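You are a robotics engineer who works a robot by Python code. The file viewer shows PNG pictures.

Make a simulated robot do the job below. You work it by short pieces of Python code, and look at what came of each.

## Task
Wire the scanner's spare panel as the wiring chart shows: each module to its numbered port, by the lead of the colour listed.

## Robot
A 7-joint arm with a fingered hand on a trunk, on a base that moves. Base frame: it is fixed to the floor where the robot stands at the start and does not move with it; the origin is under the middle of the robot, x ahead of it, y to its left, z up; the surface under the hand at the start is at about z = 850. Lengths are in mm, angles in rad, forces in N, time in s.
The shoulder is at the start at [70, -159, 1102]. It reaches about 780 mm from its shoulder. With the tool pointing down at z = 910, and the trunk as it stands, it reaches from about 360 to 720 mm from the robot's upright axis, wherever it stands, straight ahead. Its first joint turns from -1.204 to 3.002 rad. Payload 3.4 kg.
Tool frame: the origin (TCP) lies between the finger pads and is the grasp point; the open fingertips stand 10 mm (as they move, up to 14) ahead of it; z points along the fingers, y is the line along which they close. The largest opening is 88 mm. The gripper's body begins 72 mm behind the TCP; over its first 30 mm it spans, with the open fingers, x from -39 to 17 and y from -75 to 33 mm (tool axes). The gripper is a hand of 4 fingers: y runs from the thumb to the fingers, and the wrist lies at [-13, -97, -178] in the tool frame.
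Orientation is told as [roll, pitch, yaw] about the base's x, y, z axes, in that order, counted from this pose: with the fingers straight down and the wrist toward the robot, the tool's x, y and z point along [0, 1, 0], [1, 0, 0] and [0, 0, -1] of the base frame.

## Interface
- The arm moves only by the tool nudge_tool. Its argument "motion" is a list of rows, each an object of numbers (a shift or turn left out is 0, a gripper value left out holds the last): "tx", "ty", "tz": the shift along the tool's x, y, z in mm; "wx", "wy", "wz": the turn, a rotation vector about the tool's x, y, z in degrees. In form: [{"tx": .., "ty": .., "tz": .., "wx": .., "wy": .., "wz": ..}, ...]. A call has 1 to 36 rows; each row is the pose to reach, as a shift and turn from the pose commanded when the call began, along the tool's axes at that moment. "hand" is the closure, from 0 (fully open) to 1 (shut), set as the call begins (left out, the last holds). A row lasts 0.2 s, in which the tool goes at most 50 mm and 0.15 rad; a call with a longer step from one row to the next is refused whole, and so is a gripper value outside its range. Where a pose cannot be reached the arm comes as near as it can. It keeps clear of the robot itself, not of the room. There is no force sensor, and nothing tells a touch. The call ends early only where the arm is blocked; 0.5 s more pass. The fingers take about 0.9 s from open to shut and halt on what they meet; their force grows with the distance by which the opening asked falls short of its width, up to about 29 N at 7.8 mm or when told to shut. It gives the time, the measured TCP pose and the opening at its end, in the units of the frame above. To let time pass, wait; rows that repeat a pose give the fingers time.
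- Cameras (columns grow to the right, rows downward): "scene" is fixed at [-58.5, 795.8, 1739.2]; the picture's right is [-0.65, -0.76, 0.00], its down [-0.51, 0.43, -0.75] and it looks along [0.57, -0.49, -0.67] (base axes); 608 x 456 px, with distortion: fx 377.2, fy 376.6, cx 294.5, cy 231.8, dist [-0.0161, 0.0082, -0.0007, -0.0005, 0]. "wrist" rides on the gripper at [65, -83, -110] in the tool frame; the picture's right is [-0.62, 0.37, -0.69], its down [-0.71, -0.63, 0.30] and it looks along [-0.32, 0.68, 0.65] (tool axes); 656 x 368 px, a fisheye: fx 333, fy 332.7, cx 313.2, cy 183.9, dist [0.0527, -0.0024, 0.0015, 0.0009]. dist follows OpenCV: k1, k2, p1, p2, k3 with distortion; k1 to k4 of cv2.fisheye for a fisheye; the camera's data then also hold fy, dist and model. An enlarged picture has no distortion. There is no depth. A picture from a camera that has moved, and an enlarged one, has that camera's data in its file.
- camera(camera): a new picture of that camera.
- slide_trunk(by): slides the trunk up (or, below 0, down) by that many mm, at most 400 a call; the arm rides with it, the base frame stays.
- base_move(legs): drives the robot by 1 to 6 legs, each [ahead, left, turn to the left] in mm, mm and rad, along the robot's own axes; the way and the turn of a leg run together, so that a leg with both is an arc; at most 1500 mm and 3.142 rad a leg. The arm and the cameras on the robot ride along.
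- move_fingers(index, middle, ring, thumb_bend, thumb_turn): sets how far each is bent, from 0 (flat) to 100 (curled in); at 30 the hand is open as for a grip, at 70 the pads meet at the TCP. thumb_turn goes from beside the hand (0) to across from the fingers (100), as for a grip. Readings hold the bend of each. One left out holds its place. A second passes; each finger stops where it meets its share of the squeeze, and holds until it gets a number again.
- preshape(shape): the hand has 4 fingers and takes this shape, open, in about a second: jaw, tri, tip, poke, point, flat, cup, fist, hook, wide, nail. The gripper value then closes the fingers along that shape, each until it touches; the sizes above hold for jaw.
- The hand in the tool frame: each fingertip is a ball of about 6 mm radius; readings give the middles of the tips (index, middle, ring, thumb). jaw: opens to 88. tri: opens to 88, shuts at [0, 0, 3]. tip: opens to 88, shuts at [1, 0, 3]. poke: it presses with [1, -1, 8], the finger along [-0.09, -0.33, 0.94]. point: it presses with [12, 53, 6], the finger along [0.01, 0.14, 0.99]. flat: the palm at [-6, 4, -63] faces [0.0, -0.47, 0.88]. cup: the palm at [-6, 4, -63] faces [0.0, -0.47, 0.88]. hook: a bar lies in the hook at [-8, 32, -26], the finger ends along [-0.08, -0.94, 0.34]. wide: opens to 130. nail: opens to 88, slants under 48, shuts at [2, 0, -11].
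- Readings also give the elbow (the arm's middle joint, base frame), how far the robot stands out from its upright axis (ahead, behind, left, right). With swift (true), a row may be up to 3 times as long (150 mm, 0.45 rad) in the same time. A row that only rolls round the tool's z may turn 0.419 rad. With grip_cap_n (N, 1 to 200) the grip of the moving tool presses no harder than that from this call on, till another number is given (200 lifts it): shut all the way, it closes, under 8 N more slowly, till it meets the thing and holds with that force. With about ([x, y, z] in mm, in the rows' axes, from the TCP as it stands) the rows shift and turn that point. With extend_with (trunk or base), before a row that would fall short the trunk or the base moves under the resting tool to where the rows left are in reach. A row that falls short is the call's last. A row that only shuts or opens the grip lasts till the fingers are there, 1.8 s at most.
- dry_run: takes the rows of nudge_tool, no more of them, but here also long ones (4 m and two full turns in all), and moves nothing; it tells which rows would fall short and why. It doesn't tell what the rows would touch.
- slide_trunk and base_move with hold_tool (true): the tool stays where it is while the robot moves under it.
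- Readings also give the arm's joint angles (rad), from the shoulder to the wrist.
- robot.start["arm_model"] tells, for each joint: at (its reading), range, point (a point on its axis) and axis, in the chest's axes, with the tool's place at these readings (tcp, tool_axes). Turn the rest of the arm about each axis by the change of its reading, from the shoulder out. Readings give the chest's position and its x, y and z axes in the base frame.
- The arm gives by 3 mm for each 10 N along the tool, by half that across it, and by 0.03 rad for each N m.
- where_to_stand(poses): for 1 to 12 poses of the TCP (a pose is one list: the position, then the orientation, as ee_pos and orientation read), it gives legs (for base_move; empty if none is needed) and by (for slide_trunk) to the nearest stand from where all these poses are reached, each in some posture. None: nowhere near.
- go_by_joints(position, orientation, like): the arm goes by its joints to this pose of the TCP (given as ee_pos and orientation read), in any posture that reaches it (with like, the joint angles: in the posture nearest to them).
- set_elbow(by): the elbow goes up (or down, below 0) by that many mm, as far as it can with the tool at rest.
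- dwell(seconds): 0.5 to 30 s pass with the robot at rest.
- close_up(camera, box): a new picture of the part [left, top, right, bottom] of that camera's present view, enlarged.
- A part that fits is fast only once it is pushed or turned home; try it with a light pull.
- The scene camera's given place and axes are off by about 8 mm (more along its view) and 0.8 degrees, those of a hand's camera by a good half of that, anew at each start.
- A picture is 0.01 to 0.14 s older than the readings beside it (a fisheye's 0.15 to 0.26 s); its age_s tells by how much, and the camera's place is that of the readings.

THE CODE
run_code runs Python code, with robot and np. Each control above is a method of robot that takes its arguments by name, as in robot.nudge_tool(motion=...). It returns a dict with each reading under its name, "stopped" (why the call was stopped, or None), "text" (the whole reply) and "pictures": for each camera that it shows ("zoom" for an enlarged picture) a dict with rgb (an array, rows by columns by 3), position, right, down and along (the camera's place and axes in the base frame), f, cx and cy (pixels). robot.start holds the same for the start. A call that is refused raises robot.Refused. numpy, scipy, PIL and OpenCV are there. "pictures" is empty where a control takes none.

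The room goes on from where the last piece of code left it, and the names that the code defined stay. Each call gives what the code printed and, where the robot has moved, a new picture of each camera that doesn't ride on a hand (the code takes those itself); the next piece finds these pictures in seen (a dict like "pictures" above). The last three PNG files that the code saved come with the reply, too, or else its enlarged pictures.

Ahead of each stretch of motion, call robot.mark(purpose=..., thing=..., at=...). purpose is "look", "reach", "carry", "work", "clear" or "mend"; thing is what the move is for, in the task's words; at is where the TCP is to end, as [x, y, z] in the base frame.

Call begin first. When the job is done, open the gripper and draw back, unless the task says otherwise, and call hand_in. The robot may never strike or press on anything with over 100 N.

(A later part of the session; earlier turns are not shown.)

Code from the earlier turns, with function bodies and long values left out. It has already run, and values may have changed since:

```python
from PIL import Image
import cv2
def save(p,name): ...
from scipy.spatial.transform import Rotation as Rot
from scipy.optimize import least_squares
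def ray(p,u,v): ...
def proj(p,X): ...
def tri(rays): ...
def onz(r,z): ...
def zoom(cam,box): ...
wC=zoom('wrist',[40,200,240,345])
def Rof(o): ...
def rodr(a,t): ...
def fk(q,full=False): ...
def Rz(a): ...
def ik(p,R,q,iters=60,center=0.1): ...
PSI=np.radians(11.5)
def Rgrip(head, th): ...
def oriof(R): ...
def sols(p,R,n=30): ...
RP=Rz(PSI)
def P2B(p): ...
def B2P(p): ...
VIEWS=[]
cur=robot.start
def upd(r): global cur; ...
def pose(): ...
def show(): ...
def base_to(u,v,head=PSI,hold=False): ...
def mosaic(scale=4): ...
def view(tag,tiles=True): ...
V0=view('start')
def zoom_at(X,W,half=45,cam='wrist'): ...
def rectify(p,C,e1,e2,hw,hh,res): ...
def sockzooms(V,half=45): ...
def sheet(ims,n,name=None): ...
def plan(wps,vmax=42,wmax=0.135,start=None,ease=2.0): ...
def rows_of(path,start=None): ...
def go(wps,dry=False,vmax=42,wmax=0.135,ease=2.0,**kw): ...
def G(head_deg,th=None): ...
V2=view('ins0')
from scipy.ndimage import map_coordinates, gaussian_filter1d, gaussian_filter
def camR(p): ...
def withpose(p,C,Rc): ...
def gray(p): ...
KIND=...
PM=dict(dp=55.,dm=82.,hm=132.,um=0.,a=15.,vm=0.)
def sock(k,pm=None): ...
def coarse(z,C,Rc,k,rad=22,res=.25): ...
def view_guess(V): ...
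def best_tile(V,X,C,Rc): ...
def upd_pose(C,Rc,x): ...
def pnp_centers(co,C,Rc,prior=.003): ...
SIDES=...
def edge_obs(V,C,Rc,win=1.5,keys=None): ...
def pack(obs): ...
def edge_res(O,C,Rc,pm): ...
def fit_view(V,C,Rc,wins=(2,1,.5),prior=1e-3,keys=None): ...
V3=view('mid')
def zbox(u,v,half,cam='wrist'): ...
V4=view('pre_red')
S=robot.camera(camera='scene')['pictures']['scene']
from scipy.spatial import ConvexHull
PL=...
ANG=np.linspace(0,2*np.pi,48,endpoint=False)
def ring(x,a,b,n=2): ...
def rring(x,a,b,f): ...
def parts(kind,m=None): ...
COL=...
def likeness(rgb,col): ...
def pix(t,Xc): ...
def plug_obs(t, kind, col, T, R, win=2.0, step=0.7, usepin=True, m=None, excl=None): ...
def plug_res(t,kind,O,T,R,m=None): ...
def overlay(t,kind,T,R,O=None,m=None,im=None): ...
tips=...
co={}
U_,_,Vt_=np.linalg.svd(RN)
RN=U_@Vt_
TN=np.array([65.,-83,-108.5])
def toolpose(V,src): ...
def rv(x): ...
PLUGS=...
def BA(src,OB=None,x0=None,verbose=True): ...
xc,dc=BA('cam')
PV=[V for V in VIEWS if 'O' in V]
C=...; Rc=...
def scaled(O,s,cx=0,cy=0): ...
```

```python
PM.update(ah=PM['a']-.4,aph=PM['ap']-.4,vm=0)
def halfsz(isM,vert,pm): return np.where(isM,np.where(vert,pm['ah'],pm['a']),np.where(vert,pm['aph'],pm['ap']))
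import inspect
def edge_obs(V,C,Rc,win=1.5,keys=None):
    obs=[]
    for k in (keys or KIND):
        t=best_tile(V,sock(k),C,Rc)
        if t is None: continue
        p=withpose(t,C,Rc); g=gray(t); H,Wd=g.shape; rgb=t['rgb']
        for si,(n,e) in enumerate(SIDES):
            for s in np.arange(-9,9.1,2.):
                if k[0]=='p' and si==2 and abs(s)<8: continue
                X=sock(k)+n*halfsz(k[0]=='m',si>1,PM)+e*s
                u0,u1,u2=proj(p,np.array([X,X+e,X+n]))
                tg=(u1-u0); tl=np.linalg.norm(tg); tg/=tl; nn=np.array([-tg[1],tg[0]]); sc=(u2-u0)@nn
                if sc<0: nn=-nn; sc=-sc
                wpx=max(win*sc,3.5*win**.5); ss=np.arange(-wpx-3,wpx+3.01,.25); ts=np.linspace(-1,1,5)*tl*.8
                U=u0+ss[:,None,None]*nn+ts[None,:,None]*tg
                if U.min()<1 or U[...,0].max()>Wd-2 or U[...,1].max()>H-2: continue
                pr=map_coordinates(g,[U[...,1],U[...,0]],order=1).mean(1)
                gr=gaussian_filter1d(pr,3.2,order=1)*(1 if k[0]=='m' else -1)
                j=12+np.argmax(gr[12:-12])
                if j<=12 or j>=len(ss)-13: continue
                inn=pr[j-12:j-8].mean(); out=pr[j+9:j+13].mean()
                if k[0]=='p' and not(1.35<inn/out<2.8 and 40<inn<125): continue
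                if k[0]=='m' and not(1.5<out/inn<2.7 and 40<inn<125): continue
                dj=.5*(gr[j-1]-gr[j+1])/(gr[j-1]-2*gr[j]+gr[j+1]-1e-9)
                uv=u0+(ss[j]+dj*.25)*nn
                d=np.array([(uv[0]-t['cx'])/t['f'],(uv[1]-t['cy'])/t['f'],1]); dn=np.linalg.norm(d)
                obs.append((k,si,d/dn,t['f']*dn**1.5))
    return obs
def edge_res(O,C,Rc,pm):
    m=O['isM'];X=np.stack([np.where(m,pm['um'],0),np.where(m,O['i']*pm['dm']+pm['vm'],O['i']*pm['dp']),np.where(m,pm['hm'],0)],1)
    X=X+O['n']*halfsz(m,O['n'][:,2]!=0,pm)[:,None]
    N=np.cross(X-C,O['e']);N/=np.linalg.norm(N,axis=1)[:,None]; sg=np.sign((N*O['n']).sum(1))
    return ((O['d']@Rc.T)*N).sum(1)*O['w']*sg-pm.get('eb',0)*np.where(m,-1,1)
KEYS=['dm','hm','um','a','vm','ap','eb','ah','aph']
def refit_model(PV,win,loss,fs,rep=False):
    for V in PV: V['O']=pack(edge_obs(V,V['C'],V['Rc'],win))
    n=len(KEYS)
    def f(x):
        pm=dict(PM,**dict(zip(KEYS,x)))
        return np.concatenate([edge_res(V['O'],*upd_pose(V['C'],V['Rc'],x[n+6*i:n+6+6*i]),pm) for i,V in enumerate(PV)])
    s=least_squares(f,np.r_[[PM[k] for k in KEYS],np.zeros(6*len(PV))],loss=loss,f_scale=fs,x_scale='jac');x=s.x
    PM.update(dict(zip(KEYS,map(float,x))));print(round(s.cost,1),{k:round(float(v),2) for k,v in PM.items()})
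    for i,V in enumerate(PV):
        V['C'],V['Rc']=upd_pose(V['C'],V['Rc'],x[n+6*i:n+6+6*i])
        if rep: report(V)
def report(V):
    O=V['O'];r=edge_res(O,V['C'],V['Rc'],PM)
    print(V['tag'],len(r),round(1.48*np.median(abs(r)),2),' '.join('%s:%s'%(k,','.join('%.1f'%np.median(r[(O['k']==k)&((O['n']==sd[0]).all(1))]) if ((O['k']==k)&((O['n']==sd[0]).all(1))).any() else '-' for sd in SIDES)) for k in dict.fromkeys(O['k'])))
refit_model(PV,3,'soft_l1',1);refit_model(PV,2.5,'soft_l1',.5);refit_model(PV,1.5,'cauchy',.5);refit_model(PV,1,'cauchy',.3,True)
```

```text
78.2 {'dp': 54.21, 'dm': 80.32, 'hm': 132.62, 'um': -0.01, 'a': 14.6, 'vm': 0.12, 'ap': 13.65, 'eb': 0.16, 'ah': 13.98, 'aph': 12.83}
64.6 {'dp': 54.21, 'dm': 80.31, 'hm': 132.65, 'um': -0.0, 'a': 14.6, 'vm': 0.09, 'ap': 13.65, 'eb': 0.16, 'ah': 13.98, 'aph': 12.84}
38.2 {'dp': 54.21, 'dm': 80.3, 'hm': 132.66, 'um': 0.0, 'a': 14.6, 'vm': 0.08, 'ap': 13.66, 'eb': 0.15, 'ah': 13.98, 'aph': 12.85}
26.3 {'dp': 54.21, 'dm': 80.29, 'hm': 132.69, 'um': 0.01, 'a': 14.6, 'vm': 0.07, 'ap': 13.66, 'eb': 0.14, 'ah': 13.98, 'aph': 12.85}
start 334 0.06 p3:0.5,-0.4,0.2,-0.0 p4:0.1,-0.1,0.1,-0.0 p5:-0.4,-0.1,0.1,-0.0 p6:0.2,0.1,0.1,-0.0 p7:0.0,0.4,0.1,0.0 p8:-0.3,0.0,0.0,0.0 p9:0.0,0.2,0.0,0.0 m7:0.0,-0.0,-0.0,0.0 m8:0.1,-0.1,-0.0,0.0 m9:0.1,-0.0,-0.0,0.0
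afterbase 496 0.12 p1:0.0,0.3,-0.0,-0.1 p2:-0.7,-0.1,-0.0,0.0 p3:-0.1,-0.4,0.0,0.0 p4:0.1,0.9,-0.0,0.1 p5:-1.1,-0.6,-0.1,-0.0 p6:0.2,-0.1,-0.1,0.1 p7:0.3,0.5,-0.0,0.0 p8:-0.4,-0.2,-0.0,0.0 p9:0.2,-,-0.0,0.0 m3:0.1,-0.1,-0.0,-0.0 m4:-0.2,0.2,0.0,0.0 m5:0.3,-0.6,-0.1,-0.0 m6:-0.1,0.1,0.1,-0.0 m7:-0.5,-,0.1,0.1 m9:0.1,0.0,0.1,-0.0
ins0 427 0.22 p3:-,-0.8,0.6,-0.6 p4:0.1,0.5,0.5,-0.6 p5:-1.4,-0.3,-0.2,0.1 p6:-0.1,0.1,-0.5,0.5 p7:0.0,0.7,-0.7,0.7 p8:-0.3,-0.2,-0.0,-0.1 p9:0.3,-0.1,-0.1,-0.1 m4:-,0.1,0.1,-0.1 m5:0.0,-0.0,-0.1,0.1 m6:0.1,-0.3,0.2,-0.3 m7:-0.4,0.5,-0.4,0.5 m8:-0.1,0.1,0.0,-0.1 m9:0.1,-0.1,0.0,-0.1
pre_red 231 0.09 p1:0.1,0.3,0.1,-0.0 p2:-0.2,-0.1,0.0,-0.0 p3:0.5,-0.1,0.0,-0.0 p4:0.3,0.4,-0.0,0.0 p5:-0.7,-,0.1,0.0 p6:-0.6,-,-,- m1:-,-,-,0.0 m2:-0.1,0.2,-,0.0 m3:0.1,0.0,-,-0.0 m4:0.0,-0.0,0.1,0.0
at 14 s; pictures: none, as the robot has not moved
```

```python
PMB=dict(PM)
def BA(src,OB=None,x0=None,verbose=True,sp=.6,sr=.4):
    nV=5
    def unpack(x):
        d={};d['Tc']=TN+x[0:3];d['Rc']=rv(x[3:6]/200)@RN
        d['org']=np.array([827,11,893])+x[6:9];d['Rp']=Rz(PSI+x[9]/200)
        s=1+x[10]/100; d['s']=s
        d['cams']=[]
        for i,V in enumerate(VIEWS[:nV]):
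            p,R=toolpose(V,src); e=x[20+6*i:26+6*i]; p=p+e[:3];R=rv(e[3:]/200)@R
            if i==0: p=Rz(x[19]/200)@p+np.r_[x[17:19],0];R=Rz(x[19]/200)@R
            d['cams'].append((p+R@d['Tc'],R@d['Rc']))
        d['tips']={k:P2B(x[50+3*j:53+3*j]) for j,k in enumerate(tips)}
        d['m']=dict(PL['b']); 
        for j,k in enumerate(['L','a','b','n','r','l','c','rt']): d['m'][k]=PL['b'][k]+x[62+j]
        d['plugs']={}
        for j,k in enumerate(PLUGS):
            e=x[70+3*j:73+3*j];R=RP@Rz(np.radians(PLUGS[k][4])+e[0]/20)@rv([e[1]/20,e[2]/20,0]); d['plugs'][k]=(d['tips'][k]-R[:,0]*d['m']['l'],R)
        return d
    def f(x):
        d=unpack(x);r=[]
        for V,(C,Rc) in zip(VIEWS,d['cams']):
            if 'O' in V: r.append(edge_res(V['O'],d['Rp'].T@(C-RP@d['org'])/d['s'],d['Rp'].T@Rc,PMB)/1.)
        for k,v in tips.items():
            for V,t,a,b in v:
                C,Rc=d['cams'][[id(q) for q in VIEWS].index(id(V))]; r.append((proj(withpose(t,C,Rc),d['tips'][k])[0]-[a,b])/2)
        if OB:
            for (k,vi),(t,O) in OB.items():
                C,Rc=d['cams'][vi];T,R=d['plugs'][k]; q=plug_res(t,'b',O,Rc.T@(T-C),Rc.T@R,d['m'])/1.5; r.append(q/(1+q*q)**.3)
        r=np.concatenate(r)
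        return np.r_[r,x[0:3]/4,x[3:6]/1.6,x[11:17],x[17:20]/[3,3,.6],x[20:50]/np.tile([sp,sp,sp,sr,sr,sr],5),x[62:70]/2,x[70:76]/np.tile([2,1,.4],2),(x[52]-x[55])/.15,(x[58]-x[61])/.3,(x[52]-x[58])/.7]
    if x0 is None:
        x0=np.zeros(76);x0[50:62]=[492,-154,853,512,-101,853,457,-343,855,454,-387,855];x0[9]=-3.6
    s=least_squares(f,x0,max_nfev=100,x_scale='jac');x=s.x;d=unpack(x);sd=np.sqrt(np.diag(np.linalg.inv(s.jac.T@s.jac)))
    if verbose:
        print(src,'cost',s.cost,'he',x[:6],'sd',sd[:6]);print(' org',d['org'],sd[6:9],'yaw',np.degrees(x[9]/200),'dp',d['s']*PMB['dp'],'sc sd',sd[10],'stand',x[17:20])
        print(x[20:50].reshape(5,6));print(x[50:62].reshape(4,3),sd[50:53]);print({k:round(float(v),2) for k,v in d['m'].items()},x[70:76])
    return x,d
xe,de=BA('ee');xc,dc=BA('cam')
```

```text
ee cost 106.06461100828078 he [-0.6   3.64  1.72  0.83 -0.55 -0.41] sd [0.67 0.5  1.69 0.26 0.19 0.59]
 org [827.68   7.43 896.94] [0.67 0.77 1.94] yaw -1.1953730395325872 dp 54.129137862044324 sc sd 0.24102595378303288 stand [-1.73  2.43 -0.68]
[[-0.07  0.1  -0.23 -0.15 -0.23 -0.4 ]
 [ 1.06 -0.09 -0.21  0.28 -0.11 -0.91]
 [-0.87  0.25 -0.15 -0.37  0.1  -1.62]
 [ 0.43 -0.16  0.09 -0.05 -0.12  0.36]
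 [-0.55 -0.1   0.49  0.06 -0.06  2.64]]
[[ 493.56 -153.09  855.76]
 [ 512.75 -100.9   855.79]
 [ 457.12 -343.47  856.12]
 [ 453.6  -387.45  856.16]] [0.59 0.55 2.  ]
{'L': 27.0, 'a': 7.0, 'b': 5.0, 'n': 2.5, 'f': 0.7, 'r': 2.75, 'l': 9.5, 'c': 2.0, 'rt': 1.3} [0. 0. 0. 0. 0. 0.]
cam cost 92.4629429711792 he [-0.87  2.65  2.42  0.79 -0.69 -0.74] sd [0.67 0.5  1.7  0.26 0.19 0.6 ]
 org [826.78   6.59 894.89] [0.67 0.77 1.95] yaw -1.1263004853764962 dp 54.36052445754871 sc sd 0.2414561141378693 stand [-2.1   0.8  -0.72]
[[-0.08  0.03 -0.24 -0.18 -0.26 -0.34]
 [ 0.56 -0.2  -0.34 -0.12 -0.06 -0.9 ]
 [-0.31  0.34  0.25 -0.02 -0.04 -1.18]
 [-0.08 -0.11  0.22 -0.05  0.07  0.14]
 [-0.08 -0.07  0.11  0.24  0.2   2.32]]
[[ 491.43 -154.86  852.93]
 [ 510.71 -102.21  852.96]
 [ 455.19 -346.96  853.18]
 [ 451.77 -391.24  853.2 ]] [0.59 0.56 2.01]
{'L': 27.0, 'a': 7.0, 'b': 5.0, 'n': 2.5, 'f': 0.7, 'r': 2.75, 'l': 9.5, 'c': 2.0, 'rt': 1.3} [0. 0. 0. 0. 0. 0.]
at 14 s; pictures: none, as the robot has not moved
```

```python
HE=dict(T=dc['Tc'].copy(),R=dc['Rc'].copy())
def intool(t): return withpose(t,HE['T'],HE['R'])
def tile_for_tool(V,X):
    return best_tile(dict(V,z={},extra=V.get('fz',[])),np.array(X,float),HE['T'],HE['R'])
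V4['fz']=[zoom_at(np.array(V4['rd']['fingertips'][i]),intool(V4['W']),45) for i in (0,3)]
ims=[];FT=[]
for V,i in [(V4,0),(V4,3),(V2,0),(V2,3),(V0,0),(V0,1)]:
    X=np.array(V['rd']['fingertips'][i]);t=tile_for_tool(V,X);FT.append((t,X))
    # look straight at the tip
    d=X-HE['T'];d/=np.linalg.norm(d);e1=np.cross(HE['R'][:,1],d);e1/=np.linalg.norm(e1);e2=np.cross(d,e1)
    im=rectify(intool(t),X,e1,e2,15,15,.1).copy();im=np.clip(im*1.5,0,255).astype(np.uint8);cv2.circle(im,(150,150),60,(0,255,255),1);cv2.circle(im,(150,150),2,(0,255,255),-1);ims.append(im);FT[-1]+=(e1,e2)
sheet(ims,3,'a.png')
```

```text
Traceback (most recent call last):
  File "code21", line 12, in <module>
    im=rectify(intool(t),X,e1,e2,15,15,.1).copy();im=np.clip(im*1.5,0,255).astype(np.uint8);cv2.circle(im,(150,150),60,(0,255,255),1);cv2.circle(im,(150,150),2,(0,255,255),-1);ims.append(im);FT[-1]+=(e1,e2)
               ~~~~~~^^^
  File "code21", line 3, in intool
    def intool(t): return withpose(t,HE['T'],HE['R'])
                          ~~~~~~~~^^^^^^^^^^^^^^^^^^^
  File "code11", line 6, in withpose
    q=dict(p); q['position']=np.array(C,float); q['right'],q['down'],q['along']=Rc[:,0],Rc[:,1],Rc[:,2]; return q
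TypeError: 'NoneType' object is not iterable
at 14 s; pictures: 127_zoom.png, 128_zoom.png
```

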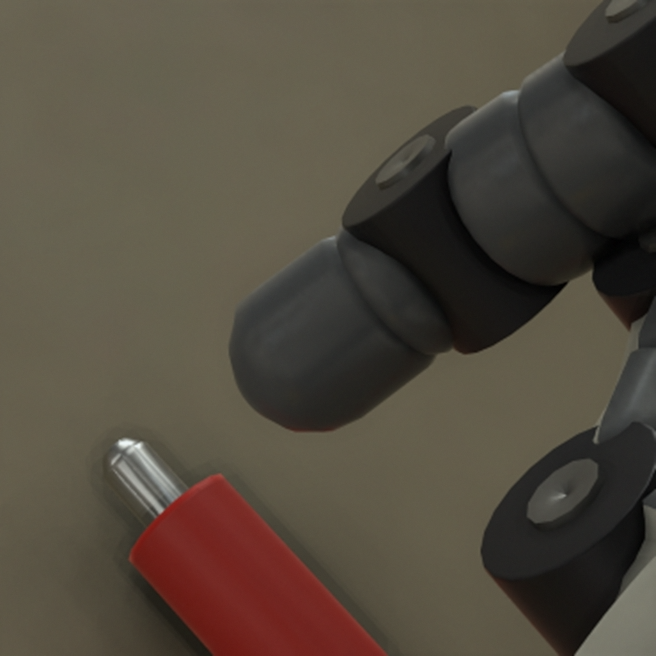

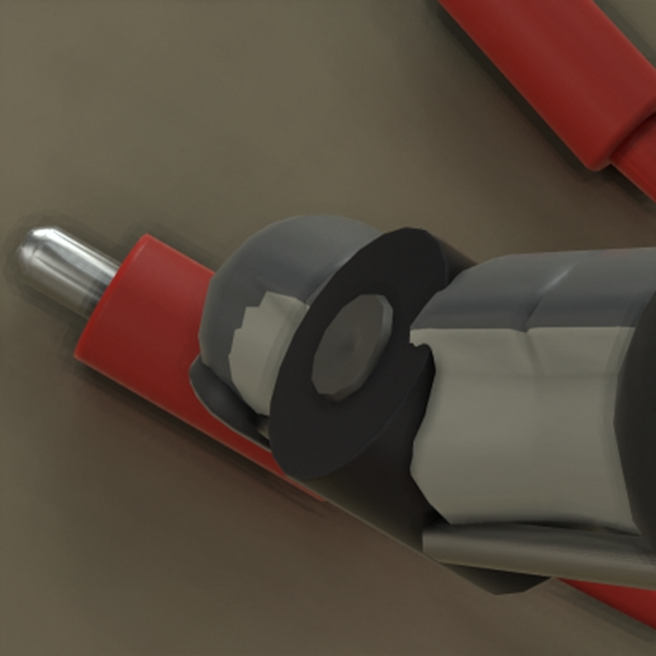

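```python
ims=[];FT=[]
for V,i in [(V4,0),(V4,3),(V2,0),(V2,3),(V0,0),(V0,1)]:
    X=np.array(V['rd']['fingertips'][i])
    d=X-HE['T'];d/=np.linalg.norm(d);e1=np.cross(HE['R'][:,1],d);e1/=np.linalg.norm(e1);e2=np.cross(d,e1)
    im=np.zeros((301,301,3),np.uint8)
    for t in [V['W']]+V['tiles']+V.get('fz',[]):
        a=rectify(intool(t),X,e1,e2,15,15,.1); ok=cv2.erode((a.sum(2)>0).astype(np.uint8),np.ones((7,7)))>0; im[ok]=a[ok]
    im=np.clip(im*1.5,0,255).astype(np.uint8);cv2.circle(im,(150,150),60,(0,255,255),1);cv2.circle(im,(150,150),2,(0,255,255),-1);ims.append(im);FT.append((X,e1,e2))
sheet(ims,3,'a.png');print(HE)
```

```text
{'T': array([  64.13,  -80.35, -106.08]), 'R': array([[-0.62, -0.72, -0.32],
       [ 0.37, -0.63,  0.68],
       [-0.69,  0.3 ,  0.66]])}
at 14 s; pictures: a.png
```

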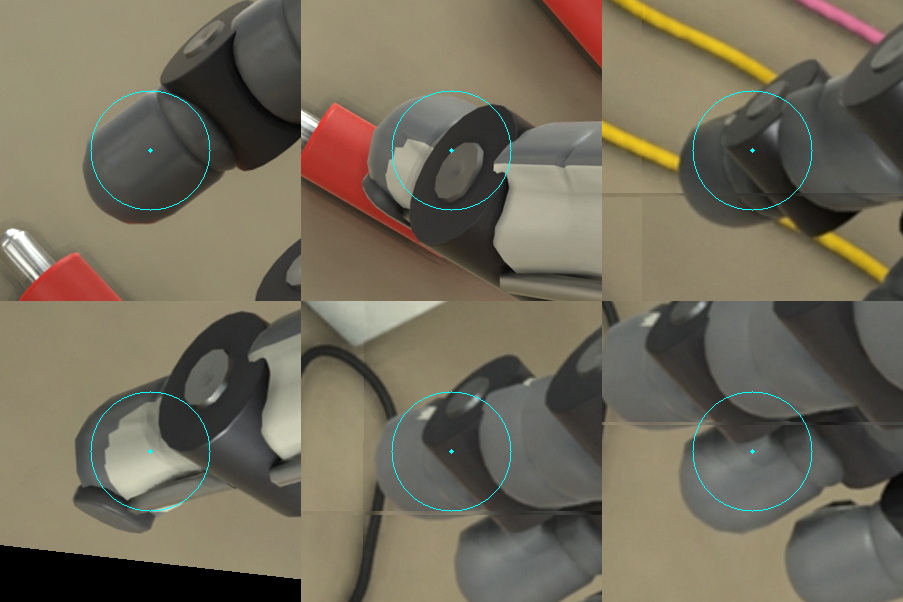

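```python
FOBS=[]
for (X,e1,e2),o in zip(FT,[(-1.5,1.9),(-2.3,.6),(-1.9,2.3),(-1.5,.9),(-2.3,1.4),(-1.8,2.7)]):
    d=HE['R'].T@(X+o[0]*e1+o[1]*e2-HE['T']);FOBS.append((X,d/np.linalg.norm(d)))
def BA(src,OB=None,x0=None,verbose=True,sp=.7,sr=.9):
    nV=5
    def unpack(x):
        d={};d['Tc']=TN+x[0:3];d['Rc']=rv(x[3:6]/200)@RN
        d['org']=np.array([827,11,893])+x[6:9];d['Rp']=Rz(PSI+x[9]/200)
        s=1+x[10]/100; d['s']=s
        d['cams']=[]
        for i,V in enumerate(VIEWS[:nV]):
            p,R=toolpose(V,src); e=x[20+6*i:26+6*i]; p=p+e[:3];R=rv(e[3:]/200)@R
            if i==0: p=Rz(x[19]/200)@p+np.r_[x[17:19],0];R=Rz(x[19]/200)@R
            d['cams'].append((p+R@d['Tc'],R@d['Rc']))
        d['tips']={k:P2B(x[50+3*j:53+3*j]) for j,k in enumerate(tips)}
        d['m']=dict(PL['b']); 
        for j,k in enumerate(['L','a','b','n','r','l','c','rt']): d['m'][k]=PL['b'][k]+x[62+j]
        d['plugs']={}
        for j,k in enumerate(['redB','redA']):
            e=x[70+3*j:73+3*j];R=RP@Rz(np.radians(PLUGS[k][4])+e[0]/20)@rv([e[1]/20,e[2]/20,0]); d['plugs'][k]=(d['tips'][k]-R[:,0]*d['m']['l'],R)
        return d
    def f(x):
        d=unpack(x);r=[]
        for V,(C,Rc) in zip(VIEWS,d['cams']):
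            if 'O' in V: r.append(edge_res(V['O'],d['Rp'].T@(C-RP@d['org'])/d['s'],d['Rp'].T@Rc,PMB)/1.)
        for k,v in tips.items():
            for V,t,a,b in v:
                C,Rc=d['cams'][[id(q) for q in VIEWS].index(id(V))]; r.append((proj(withpose(t,C,Rc),d['tips'][k])[0]-[a,b])/3)
        for X,dd in FOBS: r.append(np.cross(d['Rc'].T@(X-d['Tc']),dd)/.7)
        if OB:
            for (k,vi),(t,O) in OB.items():
                C,Rc=d['cams'][vi];T,R=d['plugs'][k]; q=plug_res(t,'b',O,Rc.T@(T-C),Rc.T@R,d['m'])/1.5; r.append(q/(1+q*q)**.3)
        r=np.concatenate(r)
        return np.r_[r,x[0:3]/4,x[3:6]/1.6,x[11:17],x[17:20]/[3,3,.9],x[20:50]/np.tile([sp,sp,sp,sr/2,sr/2,sr],5),x[62:70]/2,x[70:76]/np.tile([2,1,.4],2),(x[52]-x[55])/.15,(x[58]-x[61])/.3,(x[52]-x[58])/.7]
    s=least_squares(f,x0,max_nfev=100,x_scale='jac');x=s.x;d=unpack(x);sd=np.sqrt(np.diag(np.linalg.inv(s.jac.T@s.jac)))
    if verbose:
        print(src,'cost',s.cost,'he',x[:6],'sd',sd[:6]);print(' org',d['org'],sd[6:9],'yaw',np.degrees(x[9]/200),'dp',d['s']*PMB['dp'],'sc sd',sd[10],'stand',x[17:20])
        print(x[20:50].reshape(5,6));print(x[50:62].reshape(4,3),sd[50:53]);print({k:round(float(v),2) for k,v in d['m'].items()},x[70:76])
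    return x,d
xc,dc=BA('cam',x0=xc,verbose=False)
for win in (3,2,1,.6):
    OB={}
    for k,(kind,col,vs,_,_) in PLUGS.items():
        for vi,t in vs:
            C,Rc=dc['cams'][vi];T,R=dc['plugs'][k];OB[k,vi]=(t,plug_obs(t,'b',col,Rc.T@(T-C),Rc.T@R,win=win,m=dc['m'],usepin=win<2.5))
    xc,dc=BA('cam',OB,xc,verbose=win<.7)
ims=[]
for (k,vi),(t,O) in OB.items():
    C,Rc=dc['cams'][vi];T,R=dc['plugs'][k];im=overlay(t,'b',Rc.T@(T-C),Rc.T@R,O,dc['m']);c=proj(withpose(t,C,Rc),T-R[:,0]*8)[0];h=int(24*t['f']/(Rc.T@(T-C))[2])
    ims.append(cv2.resize(cv2.getRectSubPix(im,(2*h,2*h),tuple(map(float,c))),(340,340)));print(k,vi,len(O),np.median(abs(plug_res(t,'b',O,Rc.T@(T-C),Rc.T@R,dc['m']))))
sheet(ims,3,'a.png')
```

```text
cam cost 101.34943450125094 he [-0.15  2.83 -0.98  0.87 -0.71 -1.35] sd [0.43 0.45 0.62 0.27 0.22 0.54]
 org [825.94   7.25 899.32] [0.68 0.69 0.88] yaw -0.9538134719821552 dp 54.20101178712207 sc sd 0.25239163572947143 stand [-1.48 -0.32 -0.58]
[[-0.08 -0.02 -0.18 -0.14 -0.27 -0.43]
 [ 0.18 -0.84 -0.32 -0.08 -0.13 -0.9 ]
 [ 0.13  0.8   0.43  0.22 -0.01 -1.13]
 [ 0.09 -0.05 -0.48  0.04 -0.07  1.  ]
 [-0.31  0.1   0.56  0.06  0.17  2.44]]
[[ 492.16 -154.17  855.6 ]
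 [ 510.92 -101.91  855.68]
 [ 456.76 -347.19  855.56]
 [ 453.59 -391.58  855.55]] [0.59 0.56 0.99]
{'L': 26.16, 'a': 6.01, 'b': 5.7, 'n': 2.04, 'f': 0.7, 'r': 2.59, 'l': 8.81, 'c': 2.05, 'rt': 1.36} [ 0.07 -0.01 -0.15  0.44  0.47 -0.27]
redA 0 136 0.29530190155691005
redA 3 108 0.1265739144930757
redA 4 106 0.16256656072279685
redB 0 126 0.1818248134986014
redB 3 105 0.18858983083723974
redB 4 75 0.1666027953379099
at 14 s; pictures: a.png
```

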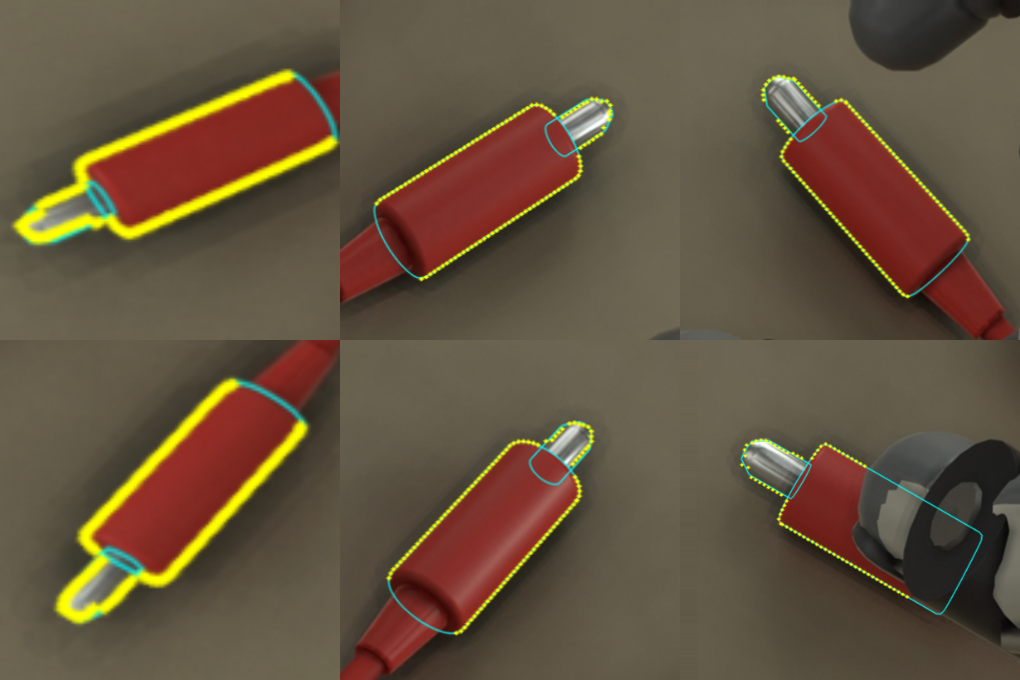

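```python
HE=dict(T=dc['Tc'].copy(),R=dc['Rc'].copy())
PL['b'].update(dc['m']);PL['b'].update(a=5.9,b=5.9,n=2.)
ORG_B=RP@dc['org'];RPAN=dc['Rp'];print(ORG_B,np.degrees(np.arctan2(RPAN[1,0],RPAN[0,0])))
TH=np.radians(32);PIN=np.array([.3,0,3.]);ZT=849.7
def tool_from_cam(C,Rc): R=Rc@HE['R'].T; return C-R@HE['T'],R
def go_from(start,wps,dry=False,vmax=42,wmax=0.135,ease=2.0,extra=0,**kw):
    rows=rows_of(plan(wps,vmax,wmax,start=start,ease=ease),start); rows+= [rows[-1]]*extra
    if dry:
        r=robot.dry_run(motion=rows); print(len(rows),r['text']); return r
    p0,R0_=pose(); r=upd(robot.nudge_tool(motion=rows,**kw)); p,R=pose()
    want=p0+R0_@start[1].T@(wps[-1][0]-start[0]); Rw=R0_@start[1].T@wps[-1][1]
    print(len(rows),'rows; err',B2P(p-want),np.degrees(B2P(Rot.from_matrix(R@Rw.T).as_rotvec()))); show(); return r
def grasp_pose(T,R,back=20,up=.5,th=None):
    Rg=Rgrip(np.arctan2(R[1,0],R[0,0]),TH if th is None else th); return T-R[:,0]*back+[0,0,up]-Rg@PIN,Rg
T,R=dc['plugs']['redB']; st=tool_from_cam(*dc['cams'][4]); g=grasp_pose(T,R,up=1.5)
print(B2P(st[0]),B2P(g[0]))
go_from(st,[(g[0]+[0,0,20],g[1]),g],vmax=18,hand=0.72)
print(cur['fingertips'])
def hview(tag,half=50):
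    V=view(tag,False); V['h']=zoom_at(np.array([8,0,8.]),intool(V['W']),half); return V
V5=hview('at_red'); save(V5['h'],'a.png')
save(zoom_at(pose()[0]+np.array([0,0,10]),S,30,'scene'),'b.png')
```

```text
[807.91 171.77 899.32] 10.546186528017845
[ 520.37 -153.61  919.45] [ 522.62 -157.63  859.26]
6 rows; err [-0.51 -1.19  1.7 ] [-0.27  0.02 -0.03]
t 15.5 P [ 524.62 -157.56  860.8 ] ori [0.558, 0.003, 1.644] gap 24.6 q [2.23 1.15 0.43 1.85 2.61 1.18 1.97] base [184.8, 83.8, 0.207]
[[0.1, 18.2, 3.4], [-7.3, -2.7, -40.1], [-21.8, -6.0, -46.7], [0.0, -19.3, 3.3]]
at 16 s; pictures: scene, a.png, b.png
```

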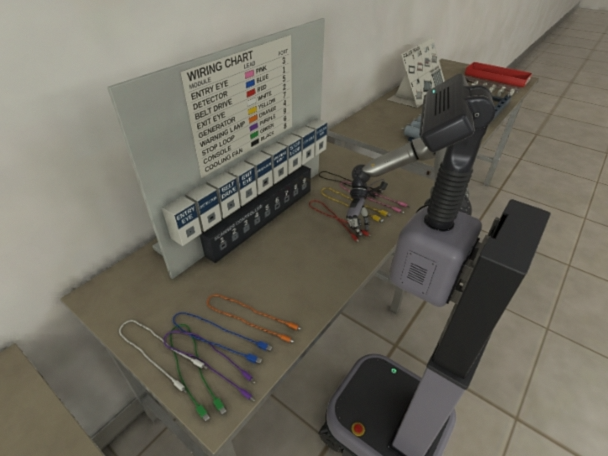

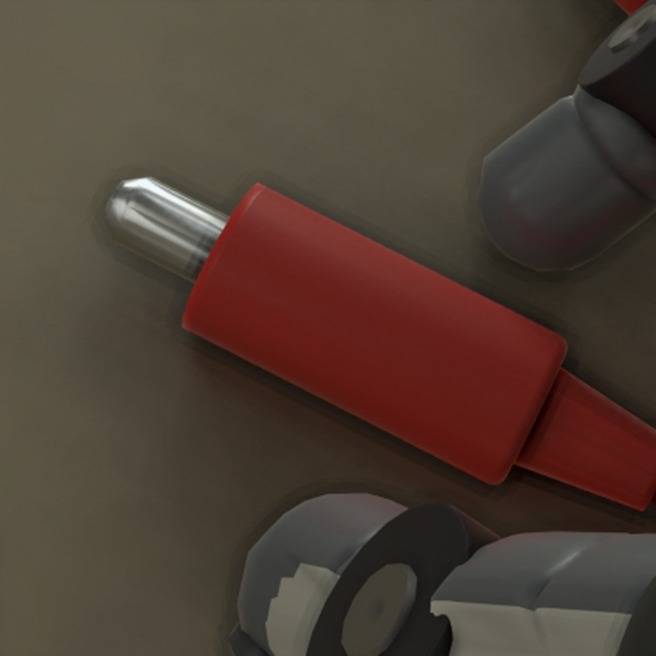

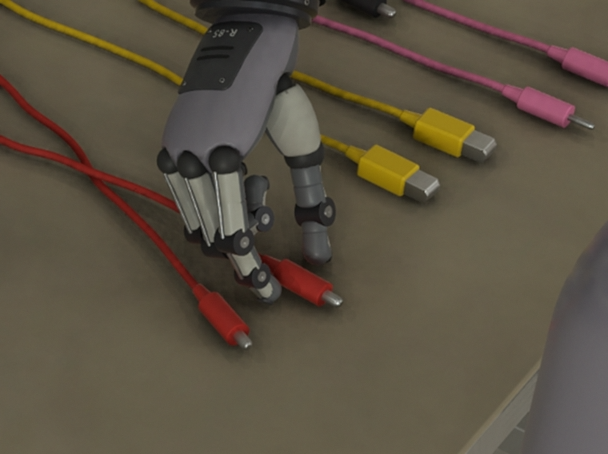

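```python
def fit_plug(t,kind,col,T,R,wins=(3,2,1,.6),sp=(5,5,5),sr=(5,5,5),usepin=True,excl=None,prior=None):
    # T,R in tool frame; priors in the plug's axes (mm, deg)
    T0,R0_=(T.copy(),R.copy()) if prior is None else prior
    x=np.r_[R0_.T@(T-T0),Rot.from_matrix(R0_.T@R).as_rotvec()*20]
    sg=np.r_[sp,np.radians(sr)*20]
    if kind!='u': sg[3]=.01
    def cam(x):
        Tt=T0+R0_@x[:3];Rt=R0_@rv(x[3:]/20);return HE['R'].T@(Tt-HE['T']),HE['R'].T@Rt
    for win in wins:
        O=plug_obs(t,kind,col,*cam(x),win=win,step=.5,usepin=usepin and win<1.5,excl=excl)
        def f(x):
            q=plug_res(t,kind,O,*cam(x))/(1.0 if win<1.5 else 4); return np.r_[q/(1+q*q)**.35,x/sg]
        s=least_squares(f,x);x=s.x
    r=plug_res(t,kind,O,*cam(x));sd=np.sqrt(np.diag(np.linalg.inv(s.jac.T@s.jac)))
    return dict(T=T0+R0_@x[:3],R=R0_@rv(x[3:]/20),O=O,n=len(O),rms=1.48*np.median(abs(r)),sd=sd,im=overlay(t,kind,*cam(x),O))
def Rplug(th=None):
    th=TH if th is None else th
    return Rgrip(0,th).T   # plug axes (fwd,left,up) in tool frame
def describe(F,th=None):
    Rn=Rplug(th);d=Rn.T@F['R'][:,0];T=Rn.T@(F['T']-PIN)
    a=T-d*T[0]/d[0]
    print('front from pinch (fwd,left,up)',T,'axis at pinch',a[1:],'yaw %.1f pitch(up) %.1f roll %.1f'%(np.degrees(np.arctan2(d[1],d[0])),np.degrees(np.arcsin(d[2])),np.degrees(np.arcsin((Rn.T@F['R'][:,1])[2]))),'n',F['n'],'rms %.2f'%F['rms'],'sd',F['sd'][:3])
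F=fit_plug(V5['h'],'b','red',PIN+Rplug()@[20,0,-2],Rplug());describe(F);Image.fromarray(F['im']).save('a.png')
for V in (V4,V5): print(toolpose(V,'cam')[0],toolpose(V,'ee')[0])
p,R=toolpose(V5,'cam');print(B2P(p+R@F['T']))
```

```text
front from pinch (fwd,left,up) [19.21 -0.49 -1.  ] axis at pinch [-1.37 -1.83] yaw 2.6 pitch(up) 2.5 roll -0.1 n 136 rms 0.35 sd [0.04 0.15 0.25]
[540.86 -46.88 918.9 ] [542.8 -45.1 919.3]
[545.38 -50.96 859.95] [545.5 -49.8 860.8]
[ 503.47 -155.46  856.54]
at 16 s; pictures: a.png
```

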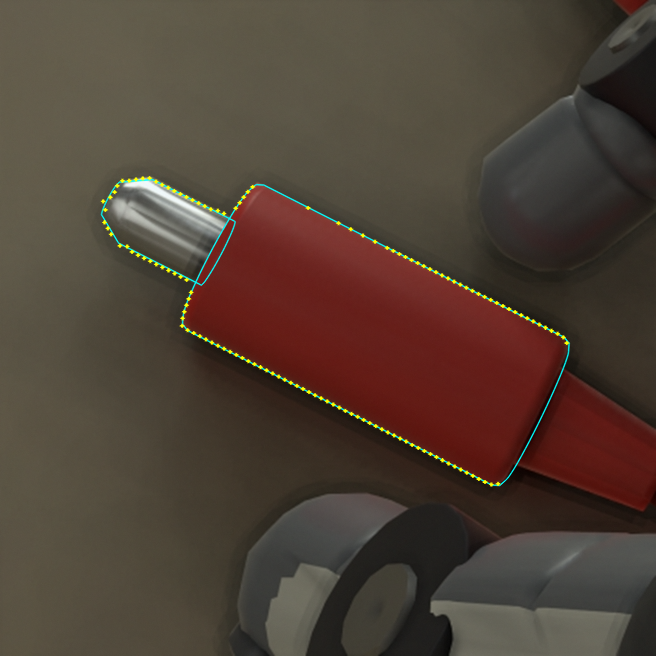

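```python
def shift(fwd=0,left=0,up=0,n=1,th=None,extra=0,**kw):
    d=Rplug(th)@np.array([fwd,left,up],float)
    rows=[dict(tx=float(d[0]*k/n),ty=float(d[1]*k/n),tz=float(d[2]*k/n)) for k in range(1,n+1)]; rows+=[rows[-1]]*extra
    r=upd(robot.nudge_tool(motion=rows,**kw)); show(); return r
shift(-.3,-.7,-1.4)
shift(0,0,0,hand=1.0,grip_cap_n=15)
print(cur['fingertips'],cur['bend'])
V6=hview('grip_red'); 
F=fit_plug(V6['h'],'b','red',PIN+Rplug()@[19.5,0,0],Rplug(),sr=(1,5,1));describe(F);Image.fromarray(F['im']).save('a.png')
save(zoom_at(pose()[0]+np.array([0,0,10]),S,30,'scene'),'b.png')
```

```text
t 16.1 P [ 524.86 -157.4   860.5 ] ori [0.558, 0.005, 1.644] gap 25.2 q [2.23 1.15 0.43 1.85 2.61 1.18 1.96] base [184.8, 83.8, 0.207]
t 17.0 P [ 525.53 -156.62  860.1 ] ori [0.558, 0.002, 1.644] gap 7.9 q [2.23 1.15 0.43 1.85 2.62 1.17 1.96] base [184.8, 83.8, 0.207]
[[0.9, 12.2, 4.9], [-7.3, -2.7, -40.1], [-21.8, -6.0, -46.7], [1.4, -11.4, 2.7]] [63.0, 93.0, 95.0, 67.0, 100.0]
front from pinch (fwd,left,up) [19.    0.55  0.08] axis at pinch [-0.24 -0.65] yaw 2.4 pitch(up) 2.2 roll -0.0 n 110 rms 0.31 sd [0.05 0.15 0.26]
at 17 s; pictures: scene, a.png, b.png
```

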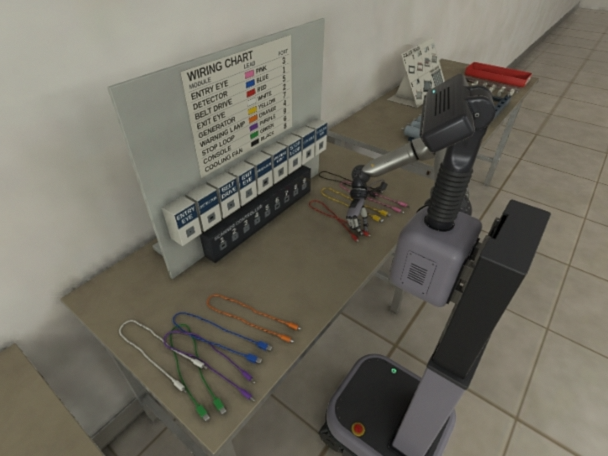

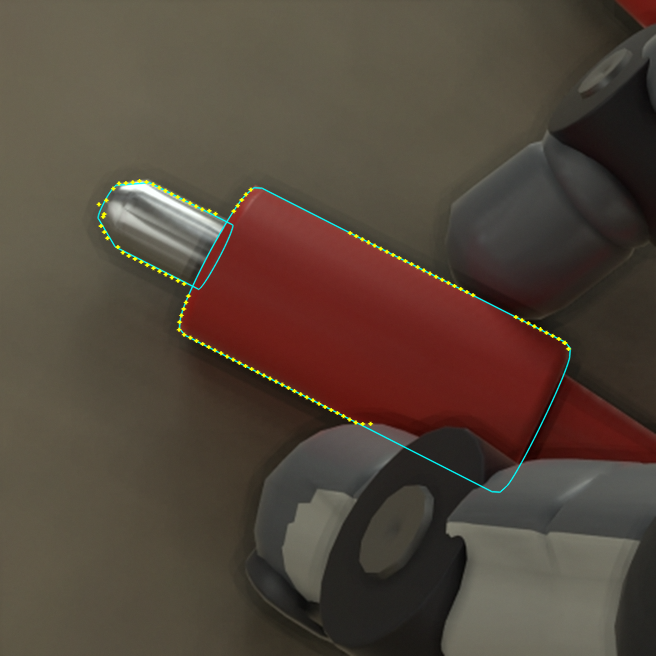

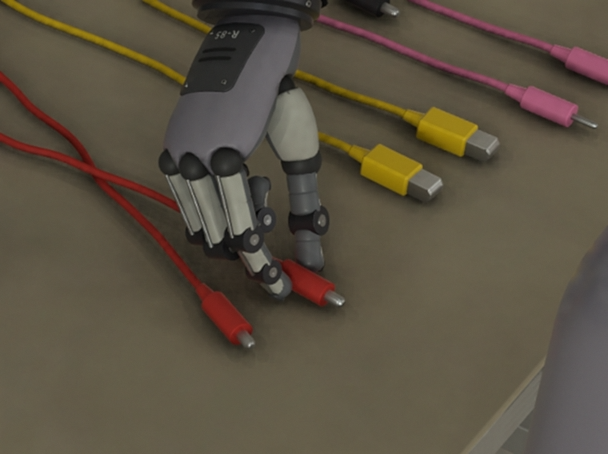

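```python
def parts(kind,m=None):
    m=m or PL[kind]; f=m['f'];f2=m.get('f2',f);L=m['L'];tp=m.get('tp',0)
    xs=[(0,f),(-.3*f,.3*f),(-f,0),(-L+f2,-tp),(-L+.3*f2,.3*f2-tp),(-L,f2-tp)]
    if kind=='u':
        body=np.vstack([rring(x,m['a']-d,m['b']-d,m.get('f3',f)) for x,d in xs])
        pin=np.vstack([rring(0,m['pa'],m['pb'],.1),rring(m['l']-m['c'],m['pa'],m['pb'],.1),rring(m['l'],m['pa']-m.get('cw',m['c']),m['pb']-m.get('cw',m['c']),.1)])
    else:
        body=np.vstack([ring(x,m['a']-d,m['a']-d) for x,d in xs])
        pin=np.vstack([ring(0,m['r'],m['r']),ring(m['l']-m['c'],m['r'],m['r']),ring(m['l'],m['rt'],m['rt'])])
    return [body,pin]
def fit_shape(kind,items,keys,wins=(1.2,.8,.6),sdz=.7):
    # items: (tile,colour,C,Rc,T,R) with plugs lying flat; each gets x,y,z,yaw of its own
    m0=dict(PL[kind]);n=len(keys);x=np.zeros(n+5*len(items))
    def un(x):
        m=dict(m0,**{k:m0[k]+x[i] for i,k in enumerate(keys)});o=[]
        for j,(t,col,C,Rc,T,R) in enumerate(items):
            e=x[n+5*j:n+5*j+5];o.append((Rc.T@(T+e[:3]-C),Rc.T@Rz(e[3]/20)@R@rv([0,e[4]/20,0])))
        return m,o
    for win in wins:
        m,o=un(x);Os=[plug_obs(it[0],kind,it[1],*oo,win=win,step=.35,m=m,usepin=win<1.5) for it,oo in zip(items,o)]
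        def f(x):
            m,o=un(x);q=np.concatenate([plug_res(it[0],kind,O,*oo,m) for it,O,oo in zip(items,Os,o)])/(.6 if win<1.5 else 3)
            return np.r_[q/(1+q*q)**.35,x[:n]/1.5,x[n:]/np.tile([5,5,sdz,3,.1],len(items))]
        s=least_squares(f,x);x=s.x
    m,o=un(x);print(round(s.cost),{k:round(float(m[k]),2) for k in keys});print(x[n:].reshape(-1,5).T);print([round(float(np.median(abs(plug_res(it[0],kind,O,*oo,m)))),2) for it,O,oo in zip(items,Os,o)])
    return m,o,Os
def flat(R): return Rz(np.arctan2(R[1,0],R[0,0]))
items=[]
for k,vi,t in [('redA',3,V3['red']),('redB',3,V3['red']),('redA',4,V4['red']),('redB',4,V4['red'])]:
    T,R=dc['plugs'][k];items.append((t,'red',*dc['cams'][vi],T,flat(R)))
p,R=toolpose(V5,'cam');F5=fit_plug(V5['h'],'b','red',PIN+Rplug()@[19.5,0,-1],Rplug());T=p+R@F5['T'];d=T-(p+R@HE['T']);T=T+d*(855.6-T[2])/d[2]
items.append((V5['h'],'red',p+R@HE['T'],R@HE['R'],T,flat(R@F5['R'])))
PL['b'].update(f2=.7,tp=0)
m,o,Os=fit_shape('b',items,['L','a','f','f2','tp','r','l','c','rt']);PL['b']=m
for V in (V5,V6):
    F=fit_plug(V['h'],'b','red',PIN+Rplug()@[19.5,0,0],Rplug());describe(F)
Image.fromarray(F['im']).save('a.png')
```

```text
57 {'L': 26.12, 'a': 5.97, 'f': 0.13, 'f2': 0.84, 'tp': 0.01, 'r': 2.73, 'l': 9.17, 'c': 1.74, 'rt': 1.45}
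[[ 0.74  0.79  0.08  0.27 -0.01]
 [ 0.    0.36  0.86 -0.18  0.83]
 [ 0.67  0.68 -1.44  0.46 -1.36]
 [ 0.15  0.02 -0.09 -0.05 -0.5 ]
 [ 0.03  0.08 -0.08  0.04 -0.05]]
[0.05, 0.06, 0.07, 0.09, 0.09]
front from pinch (fwd,left,up) [19.34 -1.94 -3.34] axis at pinch [-2.34 -3.39] yaw 1.2 pitch(up) 0.2 roll -0.0 n 144 rms 0.13 sd [0.03 0.11 0.18]
front from pinch (fwd,left,up) [19.12 -0.73 -2.01] axis at pinch [-1.17 -2.15] yaw 1.3 pitch(up) 0.4 roll -0.0 n 111 rms 0.17 sd [0.05 0.13 0.22]
at 17 s; pictures: a.png
```

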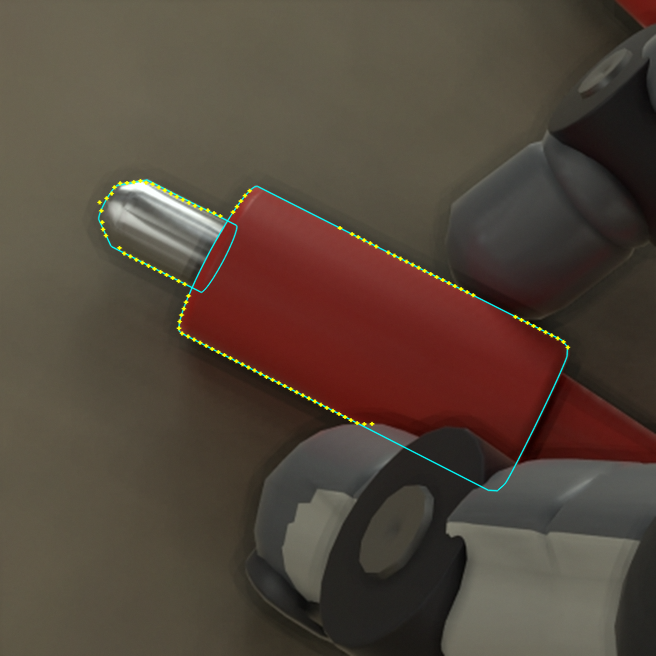

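```python
sc=54/PM['dp']
for k in ('dp','dm','hm','a','ap','ah','aph'): PM[k]*=sc
for V in PV: V['C']=V['C']*sc
for k in ('L','a','r','l','c','rt'): PL['b'][k]*=sc
print({k:round(v,2) for k,v in PM.items()})
PANYAW=np.arctan2(RPAN[1,0],RPAN[0,0])
def N2B(p): return ORG_B+RPAN@np.array(p,float)   # true panel frame -> base
def B2N(p): return RPAN.T@(np.array(p,float)-ORG_B)
def GN(head_deg,th=None): return Rgrip(PANYAW+np.radians(head_deg),TH if th is None else th)
def tool_for(kind,F,k,gap,roll=0.,off=(0,0)):
    # tool pose (panel frame) with the plug's tip 'gap' before socket k, plug axis along the normal
    Rp=rv([roll,0,0]); R=Rp@F['R'].T
    T=sock(k)+[-gap-PL[kind]['l'],off[0],off[1]]
    return T-R@F['T'],R
def toB(p,R): return N2B(p),RPAN@R
def noroll(F):
    # round plugs: choose the roll that keeps the hand's y level
    x=F['R'][:,0];y=np.array([0,-1.,0]);y-=x*(x@y);y/=np.linalg.norm(y);return dict(F,R=np.stack([x,y,np.cross(x,y)],1))
F=noroll(fit_plug(V6['h'],'b','red',PIN+Rplug()@[19.5,0,0],Rplug()));describe(F)
end=toB(*tool_for('b',F,'p5',20));print(B2P(end[0]))
p,R=pose()
robot.mark(purpose='carry',thing='red lead',at=[float(a) for a in toB(*tool_for('b',F,'p5',-9))[0]])
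wp=[(p+[0,0,25],R),(P2B([550,-140,925]),G(215)),(P2B([620,-90,940]),G(280)),(P2B([715,-20,920]),G(340)),end]
go(wp,dry=True)
```

```text
{'dp': np.float64(54.0), 'dm': np.float64(79.99), 'hm': np.float64(132.18), 'um': 0.01, 'a': np.float64(14.54), 'vm': 0.07, 'ap': np.float64(13.61), 'eb': 0.14, 'ah': np.float64(13.92), 'aph': np.float64(12.81)}
front from pinch (fwd,left,up) [19.04 -0.41 -1.49] axis at pinch [-0.9  -1.71] yaw 1.5 pitch(up) 0.7 roll -0.0 n 111 rms 0.17 sd [0.06 0.14 0.24]
[776.     9.03 903.44]
27 would fall short: row 26 (row 26: joint 2, 6 at its end (1 is at the shoulder); short by 23.0 mm and 5.271 rad; another posture of the arm reaches the last pose; with extend_with the robot looks for a place from which the rows are in reach)
fingertips at the last pose, as now bent (base frame): [[763.0, 153.0, 898.0], [732.0, 162.0, 931.0], [716.0, 163.0, 929.0], [759.0, 175.0, 899.0]]
at 17 s; pictures: scene
```

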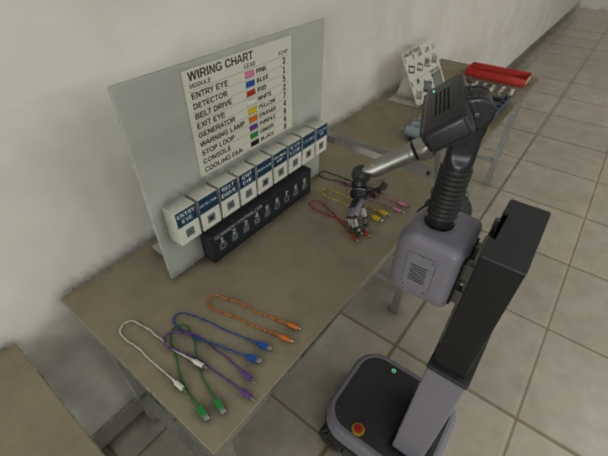

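```python
def rows_of(path,start=None):
    p0,R0_=start if start is not None else pose(); rows=[];prev=np.zeros(3)
    for p,R in path:
        d=R0_.T@(p-p0);w_=Rot.from_matrix(R0_.T@R).as_rotvec();a=np.linalg.norm(w_)
        if a>1e-6:
            alt=w_*(a-2*np.pi)/a
            if np.linalg.norm(alt-prev)<np.linalg.norm(w_-prev): w_=alt
        prev=w_
        rows.append(dict(zip(['tx','ty','tz','wx','wy','wz'],[round(float(x),3) for x in np.r_[d,np.degrees(w_)]])))
    return rows
go(wp,dry=True)
def simq(wps,q=None,start=None):
    q=np.array(cur['joint angles']) if q is None else q; A=np.array(cur['chest axes']).T;c=np.array(cur['chest position']);out=[]
    for p,R in plan(wps,start=start):
        q,e=ik(A.T@(p-c),A.T@R,q,iters=14,center=.03);out.append(np.r_[q,e])
    return np.array(out)
print(simq(wp)[::3])
```

```text
27 every row is in reach
fingertips at the last pose, as now bent (base frame): [[763.0, 153.0, 898.0], [732.0, 162.0, 931.0], [716.0, 163.0, 929.0], [759.0, 175.0, 899.0]]
[[2.2  1.2  0.53 1.85 2.56 1.23 2.02 0.  ]
 [2.07 1.1  0.8  1.79 2.52 1.49 1.96 0.  ]
 [1.95 0.89 0.95 1.68 2.48 1.69 1.78 0.  ]
 [1.93 0.68 0.99 1.6  2.41 1.84 1.55 0.  ]
 [1.96 0.48 0.96 1.55 2.32 1.92 1.27 0.  ]
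 [2.01 0.3  0.9  1.53 2.19 1.92 0.95 0.  ]
 [2.06 0.16 0.86 1.56 2.03 1.85 0.67 0.  ]
 [2.08 0.08 0.84 1.6  1.83 1.72 0.4  0.  ]
 [2.04 0.04 0.82 1.53 1.58 1.56 0.1  0.  ]]
at 17 s; pictures: scene
```

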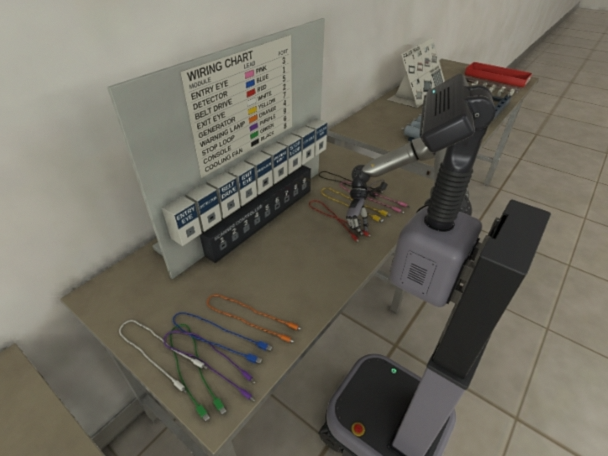

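```python
go([wp[0]],vmax=9,ease=1)
V7=hview('lift_red');F7=fit_plug(V7['h'],'b','red',F['T'],F['R']);describe(F7);print(cur['fingertips'])
ok=F7['n']>60 and np.linalg.norm(F7['T']-F['T'])<3
if ok:
    end=toB(*tool_for('b',noroll(F7),'p5',20));go(wp[1:-1]+[end])
    V8=hview('pre_p5');F8=fit_plug(V8['h'],'b','red',F7['T'],F7['R']);describe(F8);print(cur['fingertips'])
    save(V8['W'],'a.png');Image.fromarray(F8['im']).save('b.png')
else: Image.fromarray(F7['im']).save('b.png')
```

```text
4 rows; err [-0.06 -0.8  -3.6 ] [-0.06 -0.   -0.  ]
t 18.5 P [ 525.46 -157.42  881.5 ] ori [0.558, 0.003, 1.644] gap 9.1 q [2.31 1.17 0.42 1.87 2.61 1.22 2.02] base [184.8, 83.8, 0.207]
front from pinch (fwd,left,up) [18.75  0.53 -2.08] axis at pinch [-0.62 -2.74] yaw 3.5 pitch(up) 2.0 roll -0.1 n 96 rms 0.22 sd [0.06 0.17 0.29]
[[1.4, 8.9, 3.2], [-6.4, -1.7, -49.0], [-20.9, -5.1, -55.4], [-0.7, -9.6, 0.9]]
26 rows; err [1.02 0.81 1.89] [-0.34 -0.09  0.17]
t 24.4 P [777.42   9.6  906.4 ] ori [0.524, -0.006, -1.445] gap 6.8 q [ 2.03 -0.04  0.76  1.39  1.6   1.45 -0.05] base [184.8, 83.8, 0.207]
numpy/_core/fromnumeric.py:3860: RuntimeWarning: Mean of empty slice.
  return _methods._mean(a, axis=axis, dtype=dtype,
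numpy/_core/_methods.py:144: RuntimeWarning: invalid value encountered in scalar divide
  ret = ret.dtype.type(ret / rcount)
front from pinch (fwd,left,up) [18.75  0.53 -2.08] axis at pinch [-0.62 -2.74] yaw 3.5 pitch(up) 2.0 roll -0.1 n 0 rms nan sd [5. 5. 5.]
[[2.1, 3.7, 2.5], [-6.4, -1.7, -49.0], [-21.1, -3.2, -55.4], [0.7, -5.4, 1.3]]
at 24 s; pictures: scene, a.png, b.png
```

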